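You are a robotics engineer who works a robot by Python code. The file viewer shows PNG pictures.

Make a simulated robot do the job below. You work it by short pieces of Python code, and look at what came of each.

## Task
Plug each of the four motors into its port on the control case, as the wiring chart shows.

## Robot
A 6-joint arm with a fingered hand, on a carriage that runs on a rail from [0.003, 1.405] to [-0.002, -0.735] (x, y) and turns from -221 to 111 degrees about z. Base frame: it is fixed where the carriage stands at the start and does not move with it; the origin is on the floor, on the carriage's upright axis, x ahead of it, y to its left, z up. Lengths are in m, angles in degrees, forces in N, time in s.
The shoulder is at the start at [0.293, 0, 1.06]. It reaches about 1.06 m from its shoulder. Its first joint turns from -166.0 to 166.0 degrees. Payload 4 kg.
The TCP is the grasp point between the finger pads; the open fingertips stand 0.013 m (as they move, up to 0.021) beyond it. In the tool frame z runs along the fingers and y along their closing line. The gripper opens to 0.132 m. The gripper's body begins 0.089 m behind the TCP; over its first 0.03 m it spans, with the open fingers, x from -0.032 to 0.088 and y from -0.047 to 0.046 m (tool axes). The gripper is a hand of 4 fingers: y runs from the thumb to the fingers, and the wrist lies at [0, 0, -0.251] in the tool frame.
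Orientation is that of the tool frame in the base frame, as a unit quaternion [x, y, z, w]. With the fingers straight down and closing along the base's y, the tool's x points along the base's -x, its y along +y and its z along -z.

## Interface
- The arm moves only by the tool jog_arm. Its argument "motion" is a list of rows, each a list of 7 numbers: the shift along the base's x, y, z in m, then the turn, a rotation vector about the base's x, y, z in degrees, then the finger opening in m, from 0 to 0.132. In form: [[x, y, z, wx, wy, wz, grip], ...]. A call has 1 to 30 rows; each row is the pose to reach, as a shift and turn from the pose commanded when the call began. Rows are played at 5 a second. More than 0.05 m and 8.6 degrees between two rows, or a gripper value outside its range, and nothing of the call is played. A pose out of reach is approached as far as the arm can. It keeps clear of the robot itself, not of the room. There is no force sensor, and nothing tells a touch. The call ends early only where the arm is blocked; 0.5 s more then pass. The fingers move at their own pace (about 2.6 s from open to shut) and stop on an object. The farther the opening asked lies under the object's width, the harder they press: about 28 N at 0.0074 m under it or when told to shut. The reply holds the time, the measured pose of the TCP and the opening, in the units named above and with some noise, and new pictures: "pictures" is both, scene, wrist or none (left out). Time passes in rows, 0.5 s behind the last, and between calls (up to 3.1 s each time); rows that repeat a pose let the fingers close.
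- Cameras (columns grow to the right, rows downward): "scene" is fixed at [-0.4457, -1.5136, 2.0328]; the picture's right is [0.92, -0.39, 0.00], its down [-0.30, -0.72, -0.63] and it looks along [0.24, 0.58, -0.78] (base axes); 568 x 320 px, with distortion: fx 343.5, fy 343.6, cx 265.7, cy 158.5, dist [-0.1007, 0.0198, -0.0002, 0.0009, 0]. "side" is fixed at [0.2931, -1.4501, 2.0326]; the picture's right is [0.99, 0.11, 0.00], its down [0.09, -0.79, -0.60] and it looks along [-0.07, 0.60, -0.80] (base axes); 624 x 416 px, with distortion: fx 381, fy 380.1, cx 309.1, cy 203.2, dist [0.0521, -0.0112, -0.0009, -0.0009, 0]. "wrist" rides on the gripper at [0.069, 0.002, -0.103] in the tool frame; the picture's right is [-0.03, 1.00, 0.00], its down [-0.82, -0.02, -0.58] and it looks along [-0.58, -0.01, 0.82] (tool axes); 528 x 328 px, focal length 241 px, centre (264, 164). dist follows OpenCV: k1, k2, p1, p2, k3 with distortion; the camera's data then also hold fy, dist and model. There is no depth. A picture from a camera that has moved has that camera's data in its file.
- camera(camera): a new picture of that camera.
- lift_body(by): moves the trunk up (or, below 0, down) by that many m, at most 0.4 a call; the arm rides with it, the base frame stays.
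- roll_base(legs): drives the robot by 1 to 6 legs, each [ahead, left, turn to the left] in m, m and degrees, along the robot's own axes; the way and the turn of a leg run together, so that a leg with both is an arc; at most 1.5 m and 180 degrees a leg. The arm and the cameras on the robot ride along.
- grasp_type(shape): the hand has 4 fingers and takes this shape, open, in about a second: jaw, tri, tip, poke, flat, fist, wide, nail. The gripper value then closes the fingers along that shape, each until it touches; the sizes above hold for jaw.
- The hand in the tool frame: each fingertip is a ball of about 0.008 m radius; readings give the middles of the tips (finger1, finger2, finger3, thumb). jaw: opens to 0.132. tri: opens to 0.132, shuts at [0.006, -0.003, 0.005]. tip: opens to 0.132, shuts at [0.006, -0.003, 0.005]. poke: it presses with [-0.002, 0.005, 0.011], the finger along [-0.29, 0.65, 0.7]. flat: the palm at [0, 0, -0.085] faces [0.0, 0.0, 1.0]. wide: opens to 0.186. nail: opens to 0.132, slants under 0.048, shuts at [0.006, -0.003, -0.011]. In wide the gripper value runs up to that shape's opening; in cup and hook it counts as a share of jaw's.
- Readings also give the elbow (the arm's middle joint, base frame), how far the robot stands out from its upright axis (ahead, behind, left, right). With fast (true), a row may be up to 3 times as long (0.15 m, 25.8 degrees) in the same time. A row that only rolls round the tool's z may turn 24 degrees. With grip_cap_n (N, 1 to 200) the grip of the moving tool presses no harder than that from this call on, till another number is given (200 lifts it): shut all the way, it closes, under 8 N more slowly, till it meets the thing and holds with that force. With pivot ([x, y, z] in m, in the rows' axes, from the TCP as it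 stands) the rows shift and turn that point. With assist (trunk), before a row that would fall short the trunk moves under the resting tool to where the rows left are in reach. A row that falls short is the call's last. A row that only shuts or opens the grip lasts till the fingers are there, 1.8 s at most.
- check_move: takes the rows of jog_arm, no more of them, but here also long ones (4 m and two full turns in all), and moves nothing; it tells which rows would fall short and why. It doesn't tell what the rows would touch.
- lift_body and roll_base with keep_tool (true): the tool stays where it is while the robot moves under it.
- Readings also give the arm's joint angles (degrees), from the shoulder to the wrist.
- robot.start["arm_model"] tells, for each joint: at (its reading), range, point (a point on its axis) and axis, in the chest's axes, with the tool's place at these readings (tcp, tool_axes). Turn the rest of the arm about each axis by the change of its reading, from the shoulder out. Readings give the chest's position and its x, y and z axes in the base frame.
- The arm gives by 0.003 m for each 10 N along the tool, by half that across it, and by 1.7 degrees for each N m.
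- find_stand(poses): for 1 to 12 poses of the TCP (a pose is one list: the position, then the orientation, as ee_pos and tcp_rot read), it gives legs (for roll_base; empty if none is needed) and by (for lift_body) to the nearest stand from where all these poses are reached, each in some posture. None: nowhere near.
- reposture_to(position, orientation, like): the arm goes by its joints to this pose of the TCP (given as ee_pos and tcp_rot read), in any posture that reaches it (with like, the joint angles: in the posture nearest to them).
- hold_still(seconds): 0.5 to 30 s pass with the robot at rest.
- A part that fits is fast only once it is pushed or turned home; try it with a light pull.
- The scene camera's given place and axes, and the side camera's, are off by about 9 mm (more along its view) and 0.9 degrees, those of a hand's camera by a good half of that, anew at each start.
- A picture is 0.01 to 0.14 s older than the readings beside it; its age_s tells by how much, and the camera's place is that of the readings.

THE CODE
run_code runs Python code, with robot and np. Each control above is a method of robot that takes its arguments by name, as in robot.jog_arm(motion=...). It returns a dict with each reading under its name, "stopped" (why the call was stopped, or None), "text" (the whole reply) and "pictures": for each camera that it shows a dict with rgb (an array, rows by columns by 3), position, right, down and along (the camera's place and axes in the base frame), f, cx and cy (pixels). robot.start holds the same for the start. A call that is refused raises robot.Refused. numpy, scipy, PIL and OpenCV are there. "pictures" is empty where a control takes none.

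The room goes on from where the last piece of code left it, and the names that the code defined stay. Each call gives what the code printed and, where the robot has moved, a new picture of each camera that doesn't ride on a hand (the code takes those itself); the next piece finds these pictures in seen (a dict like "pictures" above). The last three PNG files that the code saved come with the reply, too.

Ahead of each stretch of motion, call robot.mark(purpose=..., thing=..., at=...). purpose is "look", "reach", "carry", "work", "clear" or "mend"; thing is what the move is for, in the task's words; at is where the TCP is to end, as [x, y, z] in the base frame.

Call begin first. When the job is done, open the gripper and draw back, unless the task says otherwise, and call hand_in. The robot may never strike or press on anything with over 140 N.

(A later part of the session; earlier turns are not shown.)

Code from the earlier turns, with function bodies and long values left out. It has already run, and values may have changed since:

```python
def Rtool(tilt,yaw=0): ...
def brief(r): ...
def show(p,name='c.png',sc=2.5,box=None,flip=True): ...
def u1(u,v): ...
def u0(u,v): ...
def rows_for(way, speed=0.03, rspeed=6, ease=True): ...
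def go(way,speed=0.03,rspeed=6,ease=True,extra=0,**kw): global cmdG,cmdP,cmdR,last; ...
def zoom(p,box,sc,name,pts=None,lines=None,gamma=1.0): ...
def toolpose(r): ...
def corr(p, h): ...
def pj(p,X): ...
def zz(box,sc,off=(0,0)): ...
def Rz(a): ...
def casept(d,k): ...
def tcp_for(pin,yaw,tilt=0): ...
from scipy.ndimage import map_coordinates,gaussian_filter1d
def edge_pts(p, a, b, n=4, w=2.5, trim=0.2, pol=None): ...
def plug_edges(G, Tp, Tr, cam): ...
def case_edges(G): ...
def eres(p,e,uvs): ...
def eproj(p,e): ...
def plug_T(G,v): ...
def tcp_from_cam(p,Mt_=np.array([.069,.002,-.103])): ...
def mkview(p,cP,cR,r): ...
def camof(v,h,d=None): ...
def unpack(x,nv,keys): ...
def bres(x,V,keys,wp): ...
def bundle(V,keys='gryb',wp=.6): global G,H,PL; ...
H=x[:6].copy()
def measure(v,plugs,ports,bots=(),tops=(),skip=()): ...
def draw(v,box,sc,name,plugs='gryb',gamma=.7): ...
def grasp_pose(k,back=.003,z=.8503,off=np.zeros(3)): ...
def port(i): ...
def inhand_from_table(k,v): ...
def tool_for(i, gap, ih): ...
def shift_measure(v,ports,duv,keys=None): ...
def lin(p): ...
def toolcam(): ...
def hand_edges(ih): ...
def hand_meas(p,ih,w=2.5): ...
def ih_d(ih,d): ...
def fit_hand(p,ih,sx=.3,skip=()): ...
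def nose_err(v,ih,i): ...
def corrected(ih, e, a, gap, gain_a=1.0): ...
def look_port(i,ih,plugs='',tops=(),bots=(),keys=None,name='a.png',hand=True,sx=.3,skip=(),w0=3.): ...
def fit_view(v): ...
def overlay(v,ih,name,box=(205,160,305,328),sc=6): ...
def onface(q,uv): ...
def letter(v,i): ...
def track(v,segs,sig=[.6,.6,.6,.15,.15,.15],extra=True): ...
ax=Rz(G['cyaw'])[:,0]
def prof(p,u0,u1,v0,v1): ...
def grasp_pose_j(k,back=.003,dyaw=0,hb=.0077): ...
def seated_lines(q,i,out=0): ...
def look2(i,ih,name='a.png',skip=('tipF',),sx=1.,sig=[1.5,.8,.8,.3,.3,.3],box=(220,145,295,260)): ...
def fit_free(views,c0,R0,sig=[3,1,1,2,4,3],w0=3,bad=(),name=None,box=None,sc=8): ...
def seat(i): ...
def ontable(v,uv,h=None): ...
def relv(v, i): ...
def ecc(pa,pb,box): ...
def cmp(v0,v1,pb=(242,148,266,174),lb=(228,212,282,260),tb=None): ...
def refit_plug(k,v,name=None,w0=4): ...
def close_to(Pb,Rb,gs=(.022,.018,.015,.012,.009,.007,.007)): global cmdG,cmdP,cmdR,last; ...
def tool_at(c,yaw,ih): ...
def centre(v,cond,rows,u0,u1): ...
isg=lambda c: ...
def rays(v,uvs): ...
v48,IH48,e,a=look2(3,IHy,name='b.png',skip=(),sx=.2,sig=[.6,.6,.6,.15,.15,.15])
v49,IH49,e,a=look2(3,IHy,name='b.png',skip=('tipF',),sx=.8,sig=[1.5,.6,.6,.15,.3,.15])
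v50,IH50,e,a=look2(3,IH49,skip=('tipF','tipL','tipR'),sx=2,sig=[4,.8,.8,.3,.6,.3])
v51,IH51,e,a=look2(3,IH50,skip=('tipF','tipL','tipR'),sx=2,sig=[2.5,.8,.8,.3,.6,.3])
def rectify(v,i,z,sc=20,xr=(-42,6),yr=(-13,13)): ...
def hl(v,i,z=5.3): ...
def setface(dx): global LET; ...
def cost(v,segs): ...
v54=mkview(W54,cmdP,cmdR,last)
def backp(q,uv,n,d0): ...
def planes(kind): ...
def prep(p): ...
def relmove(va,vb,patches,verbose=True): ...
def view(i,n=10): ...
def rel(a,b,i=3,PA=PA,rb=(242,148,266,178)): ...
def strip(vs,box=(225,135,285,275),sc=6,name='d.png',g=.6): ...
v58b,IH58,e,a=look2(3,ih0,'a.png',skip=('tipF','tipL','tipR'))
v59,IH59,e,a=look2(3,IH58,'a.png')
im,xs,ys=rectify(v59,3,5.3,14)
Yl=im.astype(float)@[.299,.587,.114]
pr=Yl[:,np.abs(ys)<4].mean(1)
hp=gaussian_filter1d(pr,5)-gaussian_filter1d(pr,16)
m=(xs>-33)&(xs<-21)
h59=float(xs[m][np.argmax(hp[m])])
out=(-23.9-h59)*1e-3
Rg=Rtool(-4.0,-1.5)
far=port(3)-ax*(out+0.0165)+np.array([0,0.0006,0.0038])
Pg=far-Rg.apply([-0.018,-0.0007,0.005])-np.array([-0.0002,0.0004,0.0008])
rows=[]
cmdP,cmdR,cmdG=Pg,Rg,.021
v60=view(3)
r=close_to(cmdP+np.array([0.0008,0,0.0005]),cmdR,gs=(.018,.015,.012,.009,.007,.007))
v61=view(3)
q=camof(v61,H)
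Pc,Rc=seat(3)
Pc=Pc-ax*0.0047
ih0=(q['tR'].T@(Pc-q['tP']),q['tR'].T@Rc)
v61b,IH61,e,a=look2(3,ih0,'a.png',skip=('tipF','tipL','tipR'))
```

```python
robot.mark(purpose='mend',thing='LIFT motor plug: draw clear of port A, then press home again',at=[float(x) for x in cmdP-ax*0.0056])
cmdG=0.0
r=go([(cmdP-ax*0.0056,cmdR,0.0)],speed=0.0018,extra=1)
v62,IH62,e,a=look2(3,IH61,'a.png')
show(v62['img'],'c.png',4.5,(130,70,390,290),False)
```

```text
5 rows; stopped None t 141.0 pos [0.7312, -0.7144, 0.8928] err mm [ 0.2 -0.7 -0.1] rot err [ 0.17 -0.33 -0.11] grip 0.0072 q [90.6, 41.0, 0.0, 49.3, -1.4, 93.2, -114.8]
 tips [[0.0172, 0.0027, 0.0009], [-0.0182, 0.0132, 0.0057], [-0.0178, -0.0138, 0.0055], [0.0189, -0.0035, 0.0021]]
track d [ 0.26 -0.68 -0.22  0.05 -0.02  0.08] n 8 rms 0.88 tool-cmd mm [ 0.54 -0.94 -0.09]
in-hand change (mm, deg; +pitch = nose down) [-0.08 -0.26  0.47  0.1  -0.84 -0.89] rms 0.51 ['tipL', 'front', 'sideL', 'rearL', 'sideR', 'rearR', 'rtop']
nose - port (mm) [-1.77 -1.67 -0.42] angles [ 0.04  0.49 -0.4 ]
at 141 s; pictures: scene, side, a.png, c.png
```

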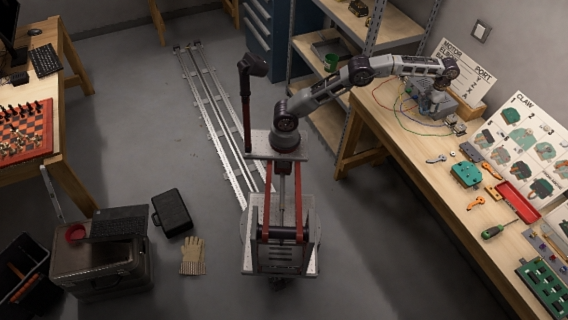

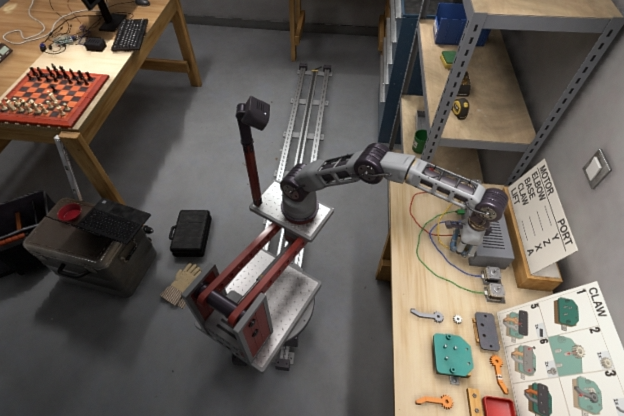

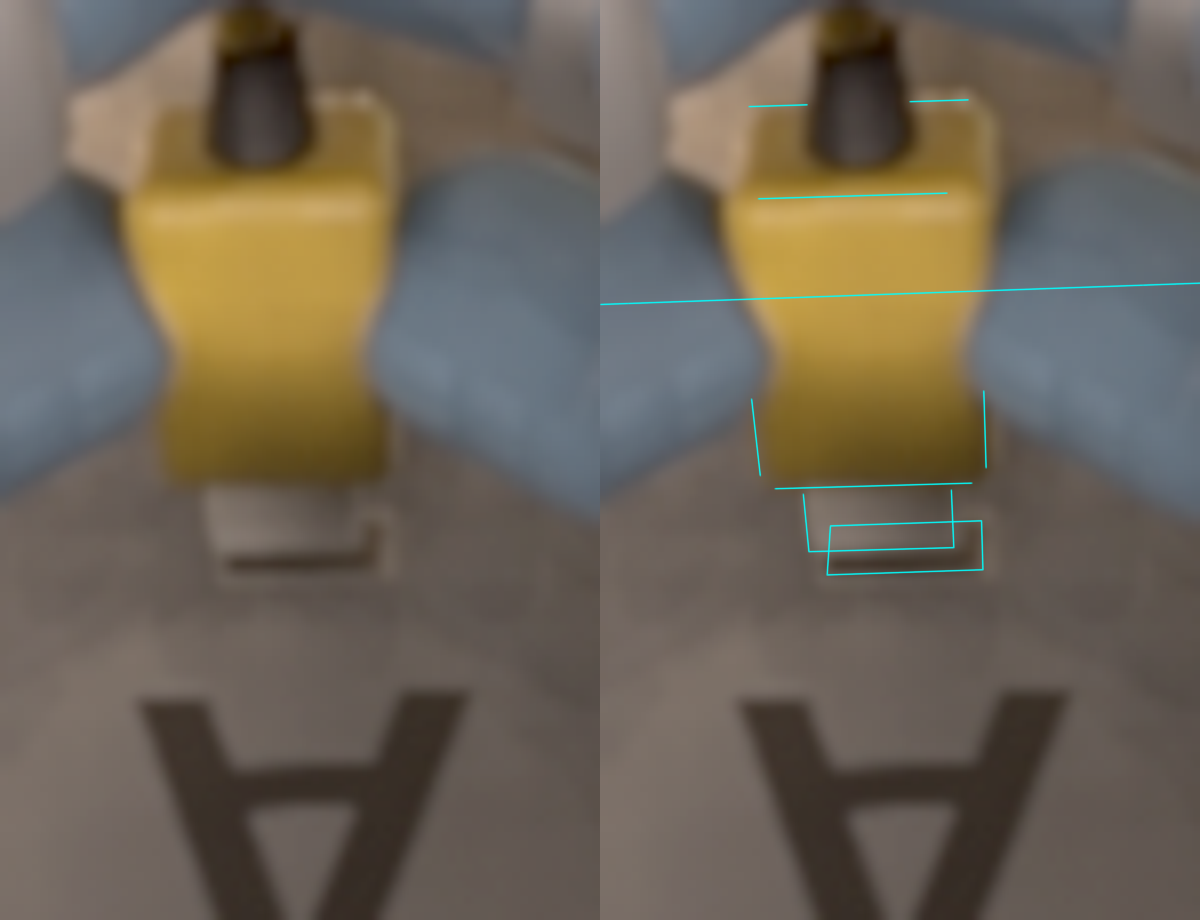

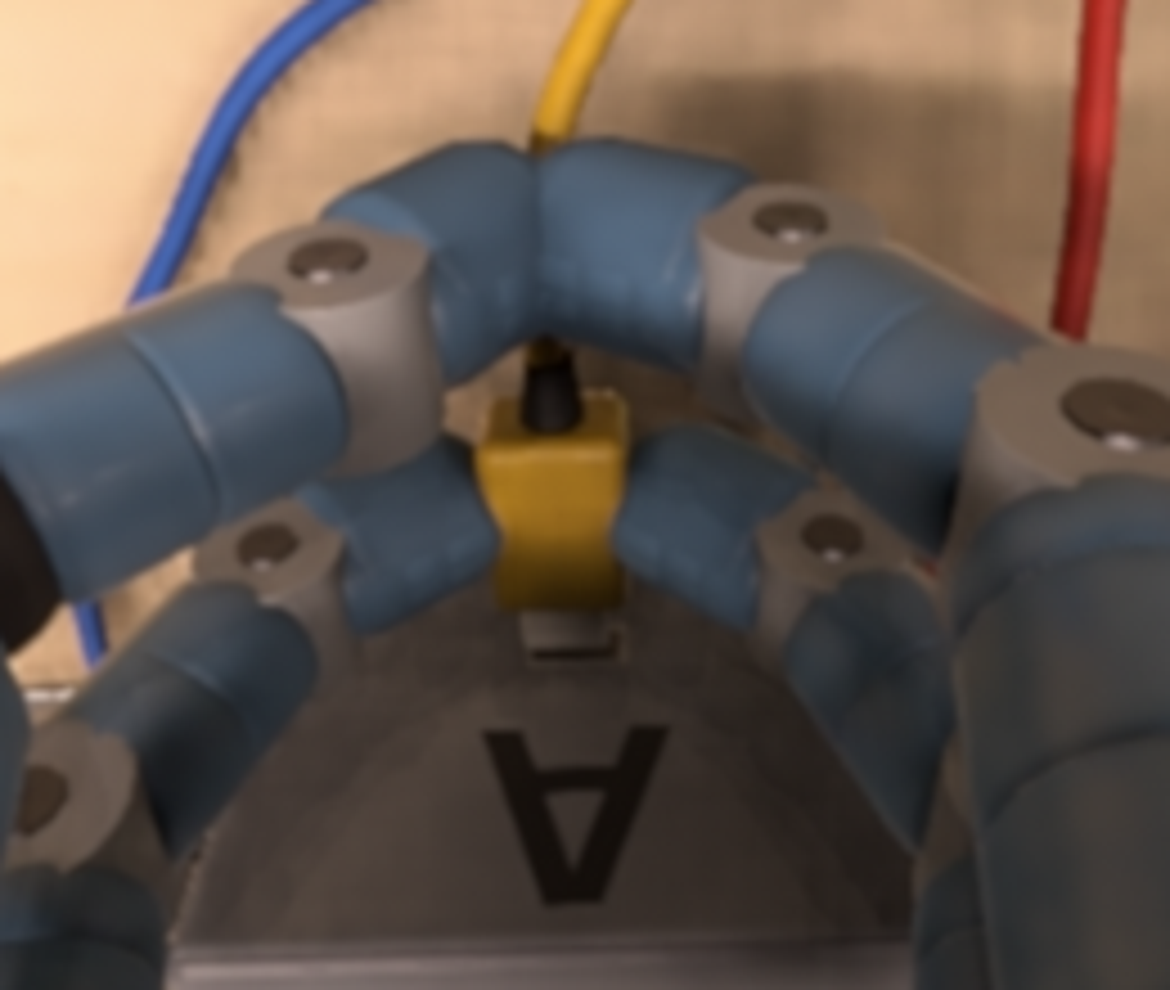

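```python
robot.mark(purpose='mend',thing='LIFT motor plug: into port A again and home',at=[0.7425,-0.7132,0.8929])
r=go([(cmdP+ax*0.0016+np.array([0,0.0006,0.0001]),cmdR,0.0)],speed=0.001,extra=0)
v63,IH63,e,a=look2(3,IH62,'a.png')
strip([v48,v49,v62,v63],box=(225,150,290,260),sc=7)
```

```text
3 rows; stopped None t 141.7 pos [0.7319, -0.7136, 0.8933] err mm [-0.7 -0.5  0.3] rot err [ 0.17 -0.22 -0.11] grip 0.0072 q [90.5, 41.0, 0.0, 49.2, -1.4, 93.3, -114.7]
 tips [[0.0172, 0.0027, 0.0009], [-0.0182, 0.0132, 0.0057], [-0.0178, -0.0138, 0.0055], [0.0189, -0.0035, 0.0021]]
track d [ 0.17 -0.62 -0.77  0.05 -0.25  0.  ] n 8 rms 0.81 tool-cmd mm [-0.19 -0.44 -0.44]
in-hand change (mm, deg; +pitch = nose down) [-0.09  0.15  0.14  0.05 -0.04 -0.91] rms 0.5 ['tipL', 'front', 'sideL', 'rearL', 'sideR', 'rearR', 'rtop']
nose - port (mm) [-0.97 -0.83 -0.38] angles [ 0.11  0.25 -1.4 ]
at 142 s; pictures: scene, side, a.png, d.png
```

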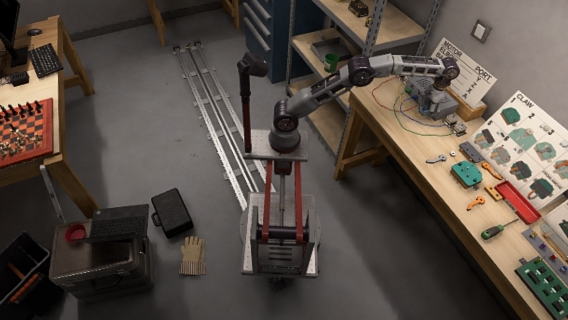

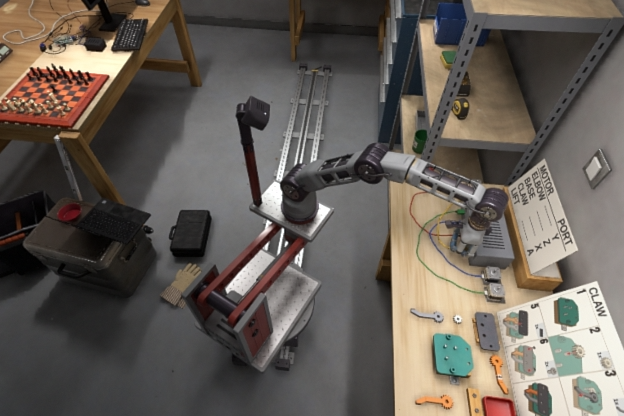

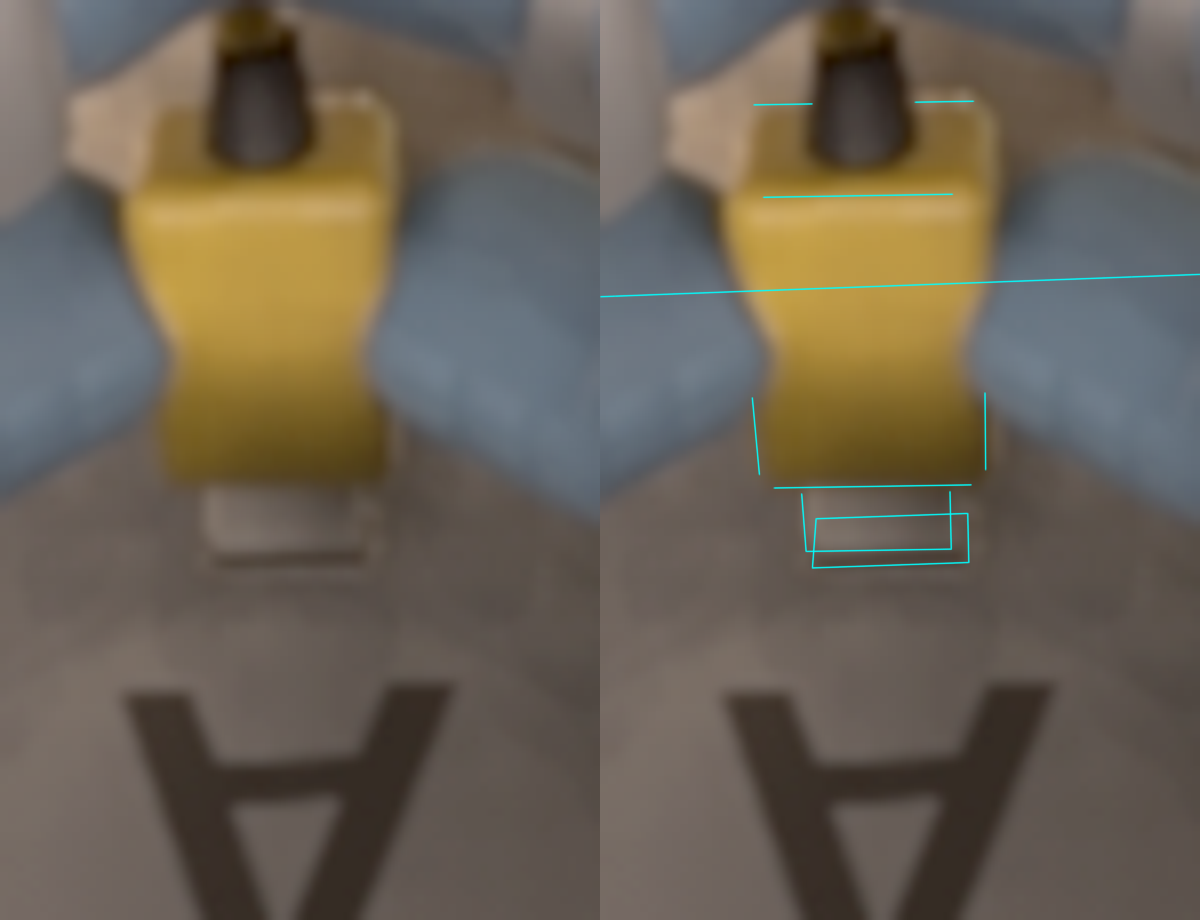

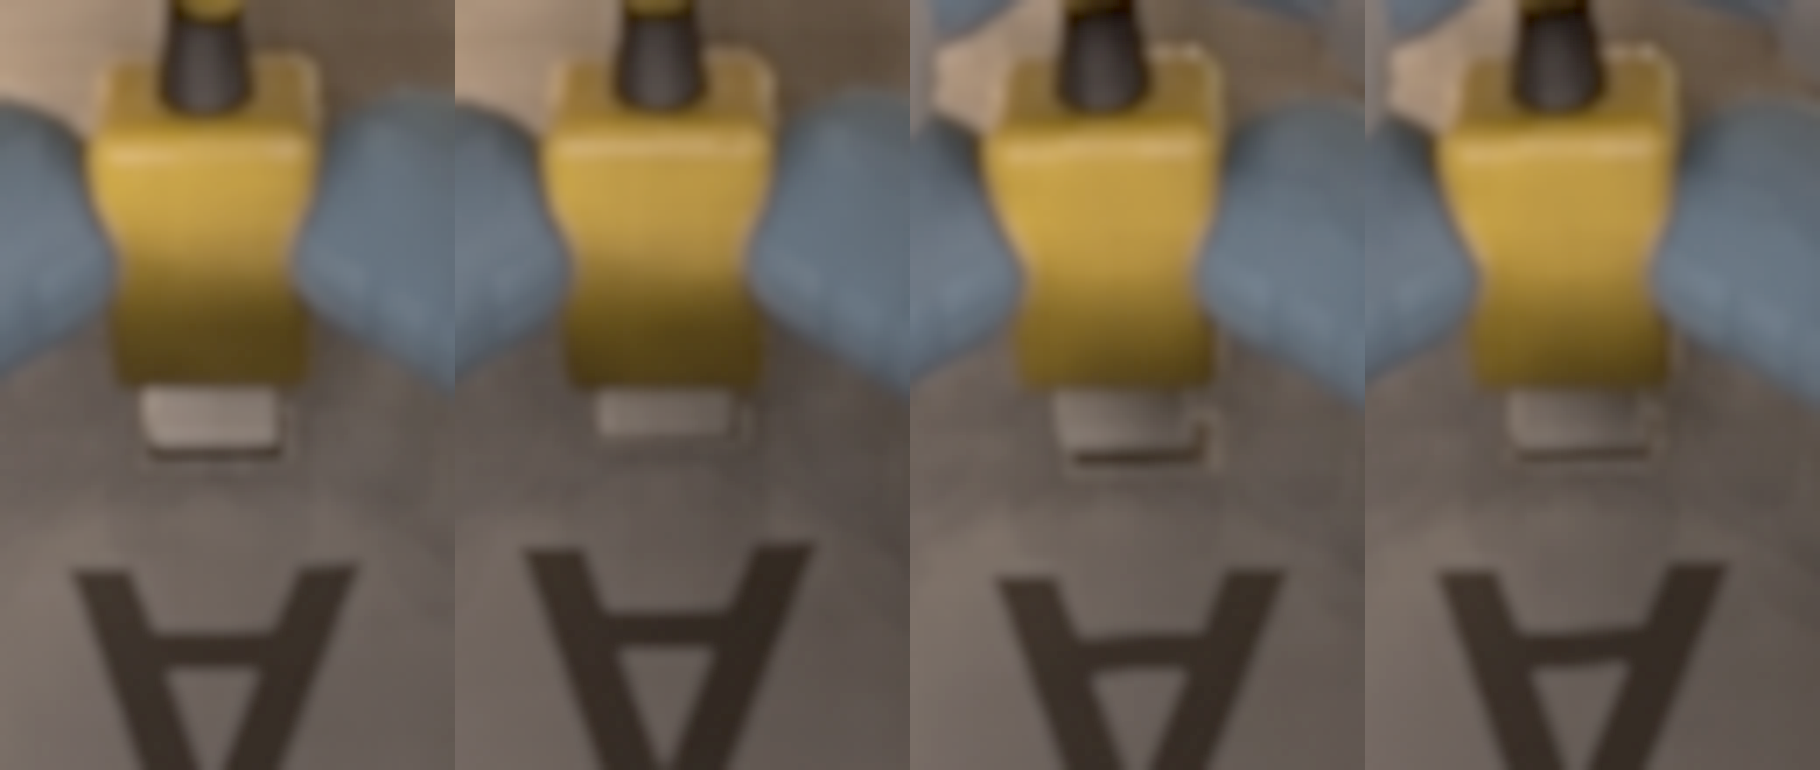

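```python
r=go([(cmdP+ax*0.0055+np.array([0,0.0002,0.0002]),cmdR,0.0)],speed=0.002,extra=0)
v64,IH64,e,a=look2(3,IH63,'a.png',skip=('tipF','tipL','tipR'))
rel(v63,v64)
strip([v49,v61,v63,v64],box=(225,150,290,260),sc=7)
```

```text
4 rows; stopped None t 143.0 pos [0.7367, -0.7122, 0.8941] err mm [-1.4  0.8  0.9] rot err [ 0.29  0.01 -0.12] grip 0.0075 q [90.3, 42.0, 0.0, 47.3, -1.4, 94.5, -114.4]
 tips [[0.0172, 0.0027, 0.0009], [-0.0181, 0.0129, 0.0049], [-0.0178, -0.0138, 0.0055], [0.0189, -0.0035, 0.0021]]
track d [-0.37 -1.03 -0.19 -0.19 -0.08  0.14] n 8 rms 0.82 tool-cmd mm [-1.3  -0.13  0.64]
in-hand change (mm, deg; +pitch = nose down) [-0.65  0.04 -0.01 -0.11  0.87  0.56] rms 0.53 ['sideL', 'rearL', 'sideR', 'rearR', 'rtop']
nose - port (mm) [ 2.72 -0.03  0.37] angles [-0.22  1.41 -0.72]
cmd [5.5  0.16 0.2 ] move mm/deg [ 4.43  0.64  1.2  -0.01  0.13 -0.07] sd [0.01 0.01 0.01 0.01 0.01 0.01] rms 2.72
   plug rear: expected if fixed [-1.7  -8.01] measured [-0.33 -0.69] diff px [1.37 7.32]
at 147 s; pictures: scene, side, a.png, d.png
```

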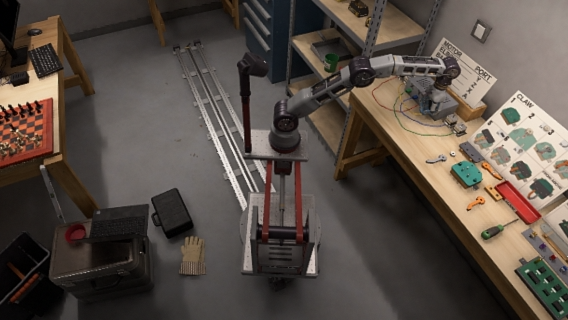

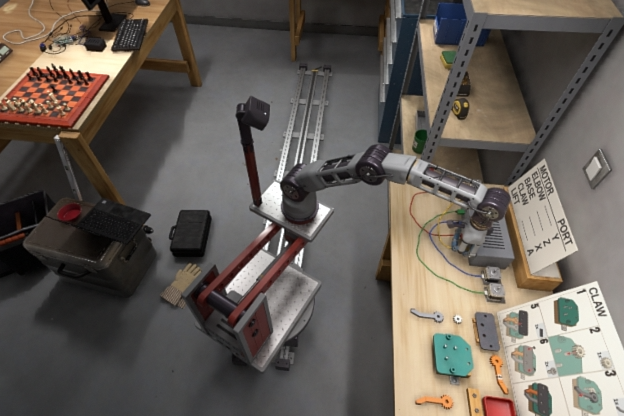

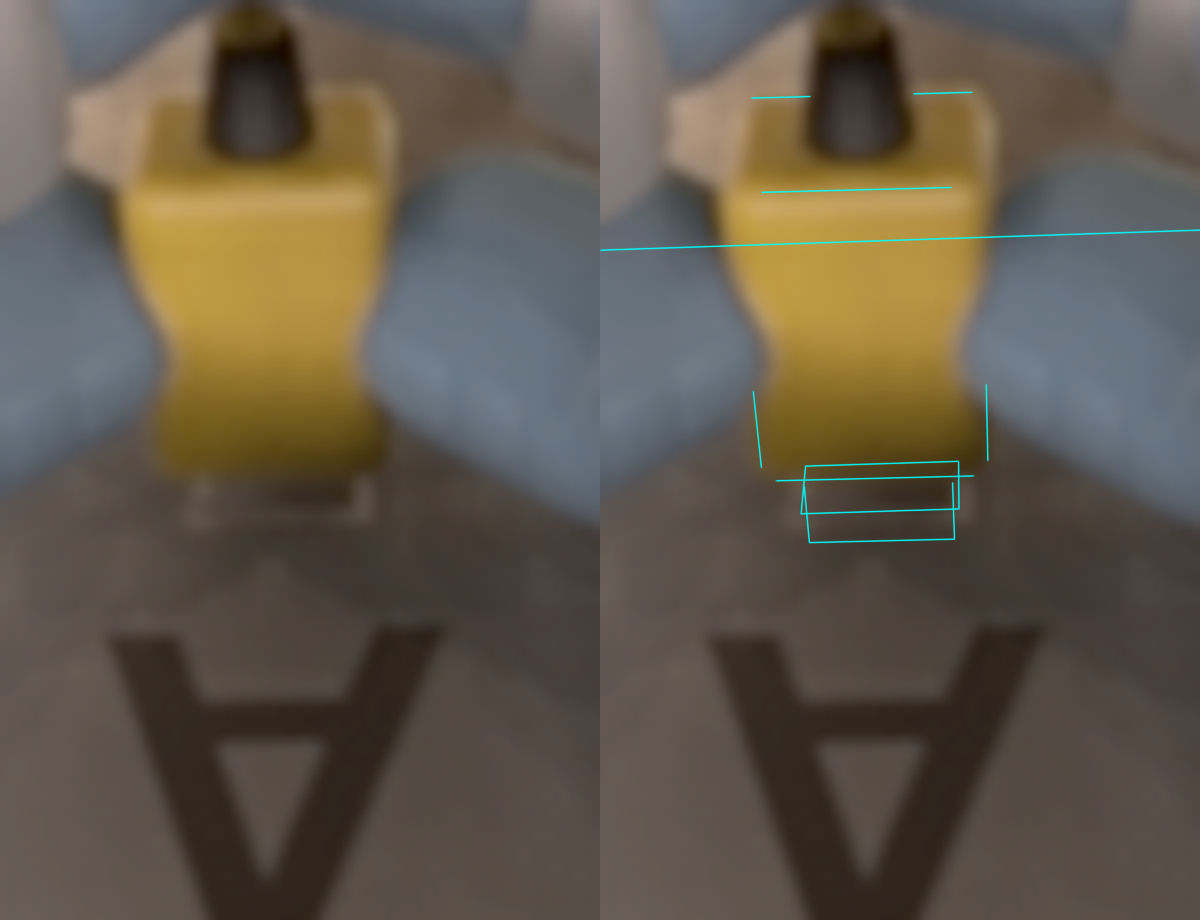

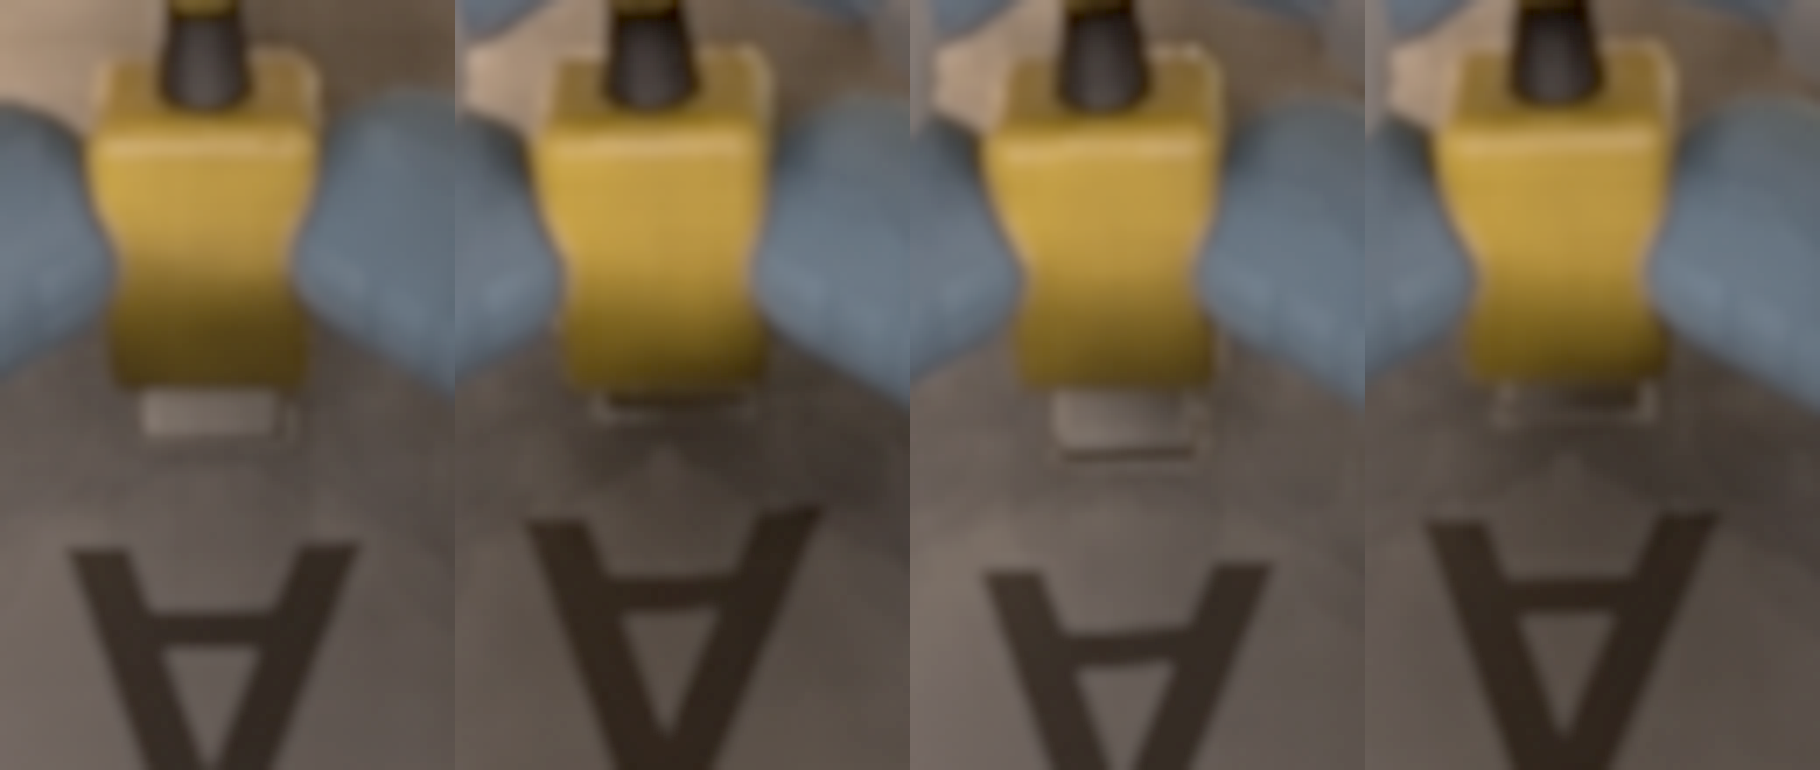

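```python
Rn=Rtool(-2.6,-1.5);piv=port(3)
Pn=piv+(Rn*cmdR.inv()).apply(cmdP-piv)+ax*0.0106
print(Pn)
robot.mark(purpose='work',thing='LIFT motor plug: press home in port A',at=[float(x) for x in Pn-ax*0.005])
r=go([(Pn,Rn,0.0)],speed=0.0022,extra=1)
v65=view(3);print('hl',hl(v65,3));rel(v64,v65)
strip([v50,v51,v64,v65])
show(v65['img'],'c.png',2.5,None,False)
```

```text
[ 0.7484 -0.713   0.8923]
7 rows; stopped None t 149.0 pos [0.7423, -0.7126, 0.8923] err mm [-6.1  0.4  0. ] rot err [ 0.08  0.49 -0.11] grip 0.0072 q [90.2, 42.8, 0.0, 45.9, -1.1, 94.2, -114.3]
 tips [[0.0172, 0.0027, 0.0009], [-0.0181, 0.0129, 0.0049], [-0.0178, -0.0138, 0.0055], [0.0189, -0.0035, 0.0021]]
track d [-1.42 -0.7  -0.12 -0.01  0.   -0.01] n 8 rms 1.05 tool-cmd mm [-4.72 -0.7   0.3 ]
hl -23.86
cmd [10.37 -0.07 -0.92] move mm/deg [ 7.09 -0.79 -1.26 -0.07 -0.76  0.05] sd [0.01 0.01 0.01 0.   0.01 0.01] rms 2.88
   plug rear: expected if fixed [  0.46 -10.46] measured [-0.5  -1.41] diff px [-0.96  9.05]
at 149 s; pictures: scene, side, d.png, c.png
```

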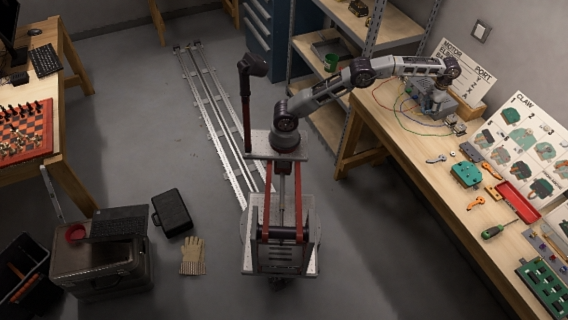

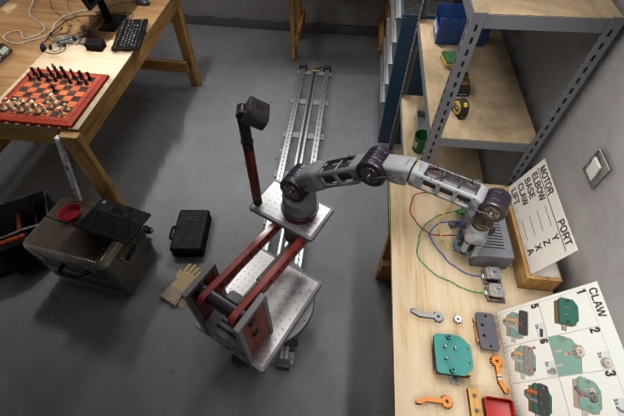

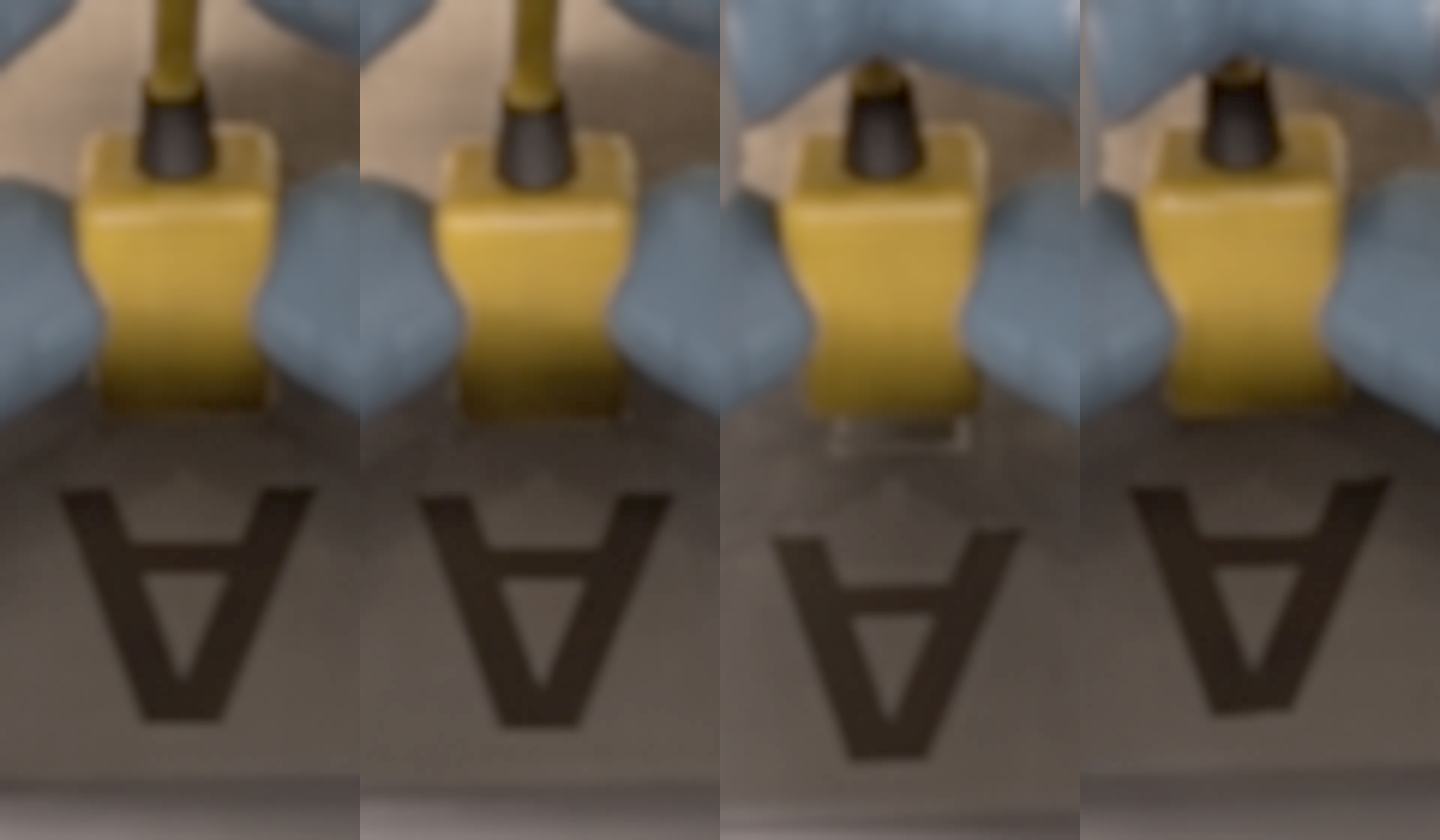

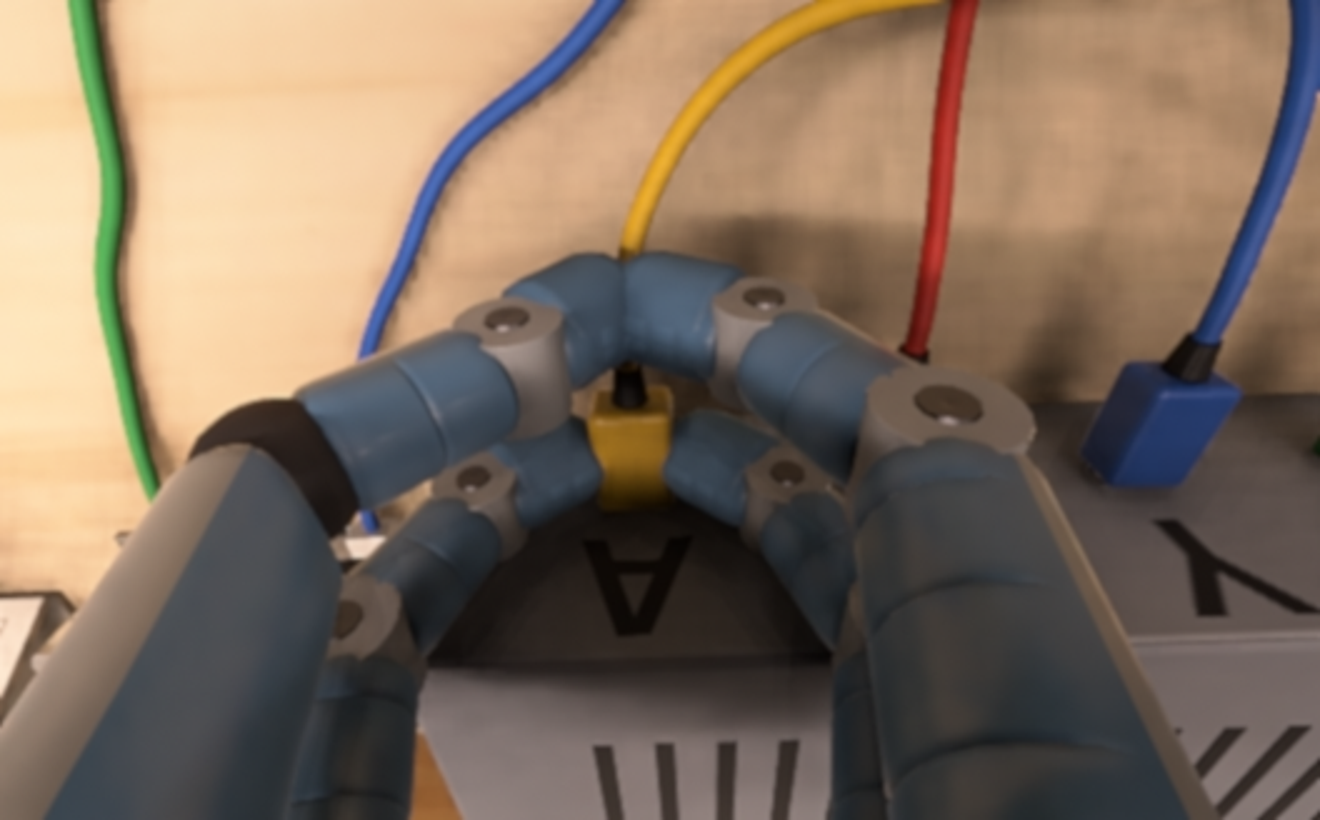

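```python
robot.mark(purpose='work',thing='LIFT motor plug in port A: light check pull',at=[float(x) for x in cmdP-ax*0.006])
r=go([(cmdP-ax*0.0069,cmdR,0.0)],speed=0.002,extra=1)
v66=view(3);print('hl',hl(v66,3));rel(v65,v66)
strip([v51,v65,v66])
```

```text
6 rows; stopped None t 150.3 pos [0.7427, -0.7141, 0.8912] err mm [ 1.2 -1.1 -1.1] rot err [ 0.07 -0.08 -0.22] grip 0.0072 q [90.3, 41.9, 0.0, 47.5, -1.0, 92.9, -114.4]
 tips [[0.0172, 0.0027, 0.0009], [-0.0181, 0.0129, 0.0049], [-0.0178, -0.0138, 0.0055], [0.0189, -0.0035, 0.0021]]
track d [ 1.04 -0.04 -0.13 -0.03 -0.04  0.05] n 8 rms 0.83 tool-cmd mm [ 1.39 -0.56 -0.01]
hl -23.79
cmd [-6.9   0.05  0.  ] move mm/deg [-1.14  0.25 -0.16 -0.11 -0.51  0.01] sd [0.01 0.01 0.   0.   0.01 0.  ] rms 1.04
   plug rear: expected if fixed [-0.31  1.91] measured [0.06 1.35] diff px [ 0.37 -0.56]
at 150 s; pictures: scene, side, d.png
```

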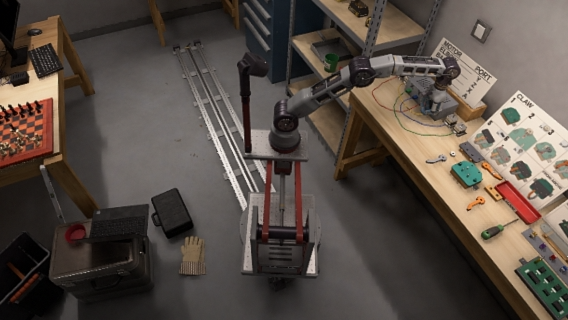

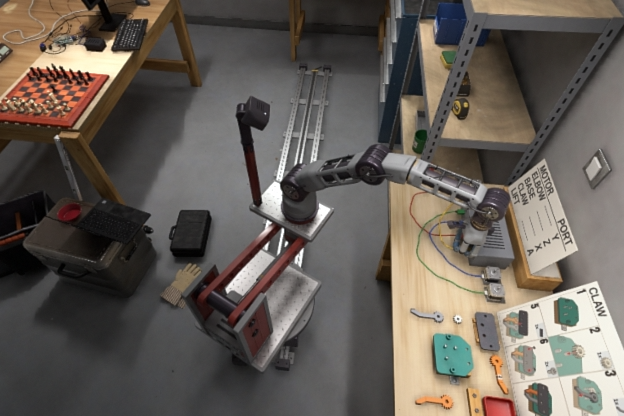

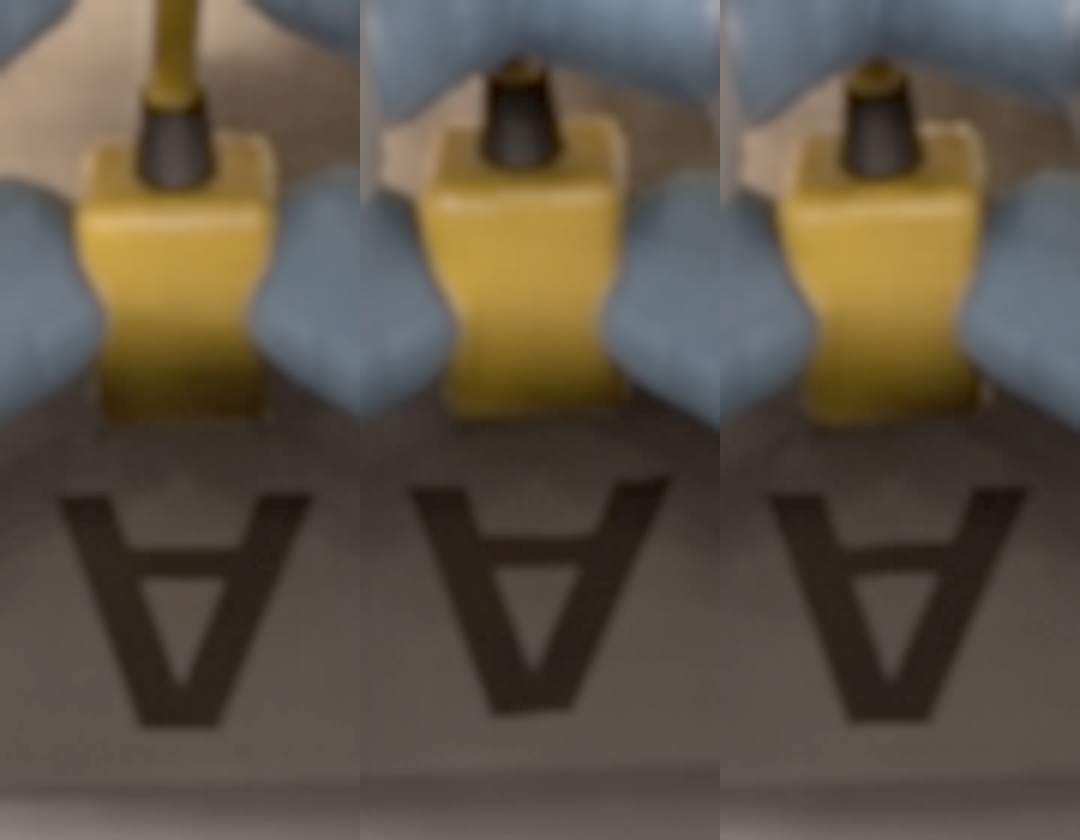

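```python
robot.mark(purpose='clear',thing='let go of the LIFT motor plug',at=[0.70,-0.69,0.98])
Pn=cmdP+ax*0.002
rows=[]
for f_,g_ in [(.6,0),(1,0),(1,.012),(1,.022),(1,.030),(1,.030)]:
    rows.append([float(x) for x in list((Pn-cmdP)*f_)+[0,0,0,g_]])
r=robot.jog_arm(motion=rows);last=r;cmdP,cmdG=Pn,.030;brief(r);print(r['fingertips'])
v67=view(3);print('hl',hl(v67,3));rel(v66,v67)
strip([v54,v66,v67])
show(v67['img'],'c.png',2.5,None,False)
```

```text
{'stopped': None, 'time_s': 152.8, 'ee_pos': [0.743, -0.7135, 0.8935], 'tcp_rot': [0.015, 1.0, 0.001, -0.022], 'grip_width': 0.0284, 'joint angles': [90.3, 42.2, 0.0, 47.0, -1.0, 93.2, -114.4]}
[[0.0185, 0.0224, 0.006], [-0.0177, 0.0229, 0.005], [-0.0175, -0.0229, 0.0058], [0.0193, -0.0231, 0.0065]]
track d [-0.01 -0.46 -0.18 -0.06 -0.06  0.06] n 8 rms 1.07 tool-cmd mm [-0.42 -0.84  0.43]
hl -24.29
cmd [ 2.   -0.01  0.  ] move mm/deg [ 0.81 -0.38 -0.01  0.04  0.06 -0.03] sd [0.01 0.01 0.01 0.   0.01 0.01] rms 3.38
   plug rear: expected if fixed [ 0.63 -1.33] measured [ 0.34 -1.19] diff px [-0.29  0.14]
at 153 s; pictures: scene, side, d.png, c.png
```

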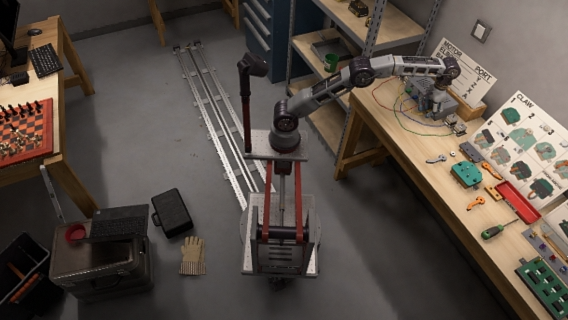

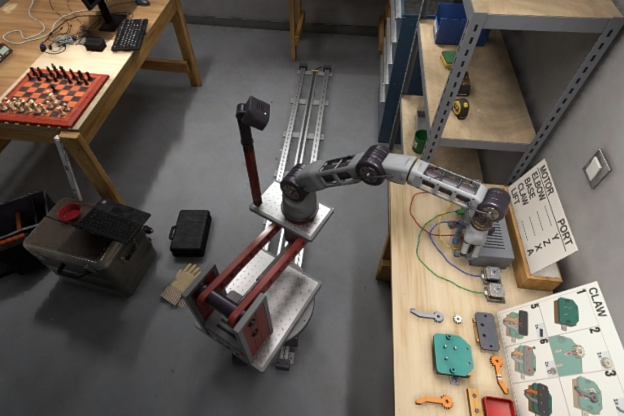

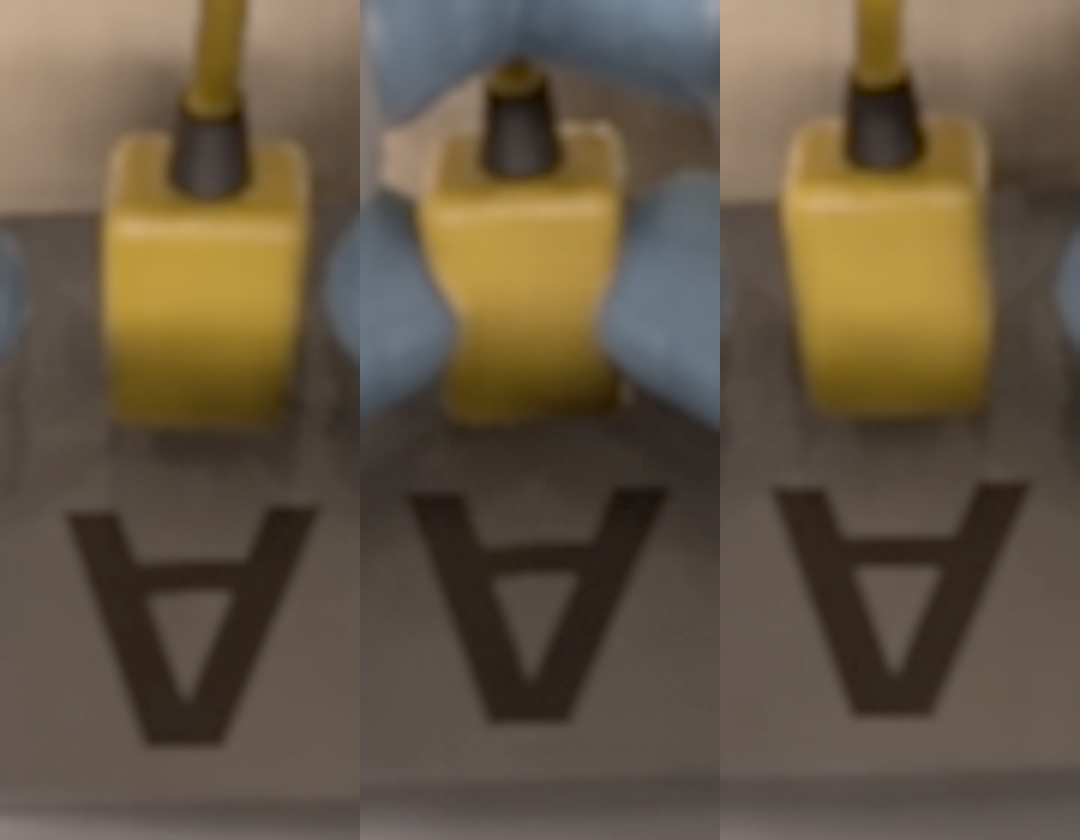

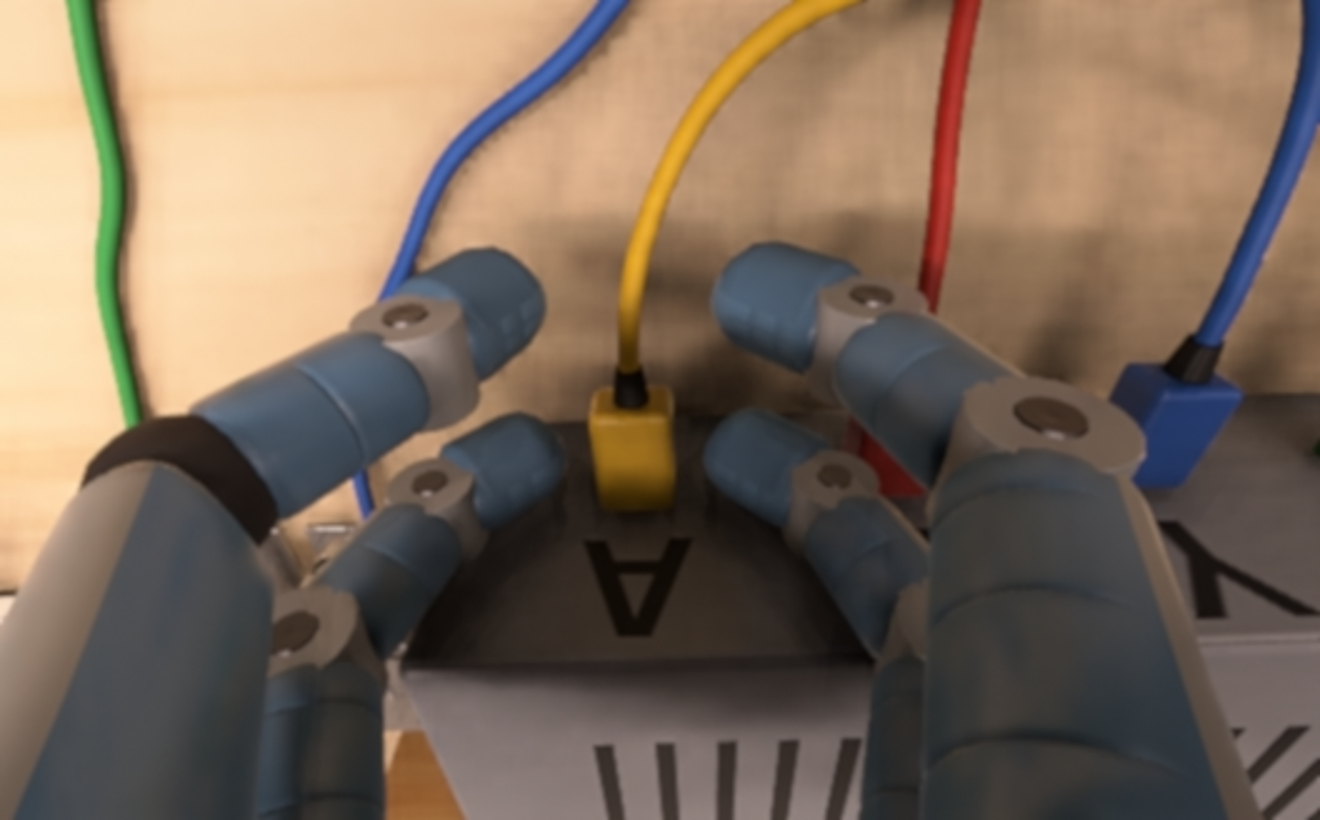

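```python
r=robot.hold_still(seconds=4);last=r
v68=view(3);print('hl',hl(v68,3));rel(v67,v68)
strip([v54,v60,v67,v68],box=(220,90,290,275),sc=5)
```

```text
track d [-0.03 -0.44 -0.17 -0.06 -0.05  0.06] n 8 rms 1.12 tool-cmd mm [-0.44 -0.82  0.44]
hl -24.36
cmd [0. 0. 0.] move mm/deg [ 0.01  0.01 -0.01  0.    0.    0.  ] sd [0.01 0.   0.   0.   0.01 0.  ] rms 0.25
   plug rear: expected if fixed [-0.02  0.  ] measured [-0.03  0.01] diff px [-0.01  0.01]
at 157 s; pictures: scene, side, d.png
```

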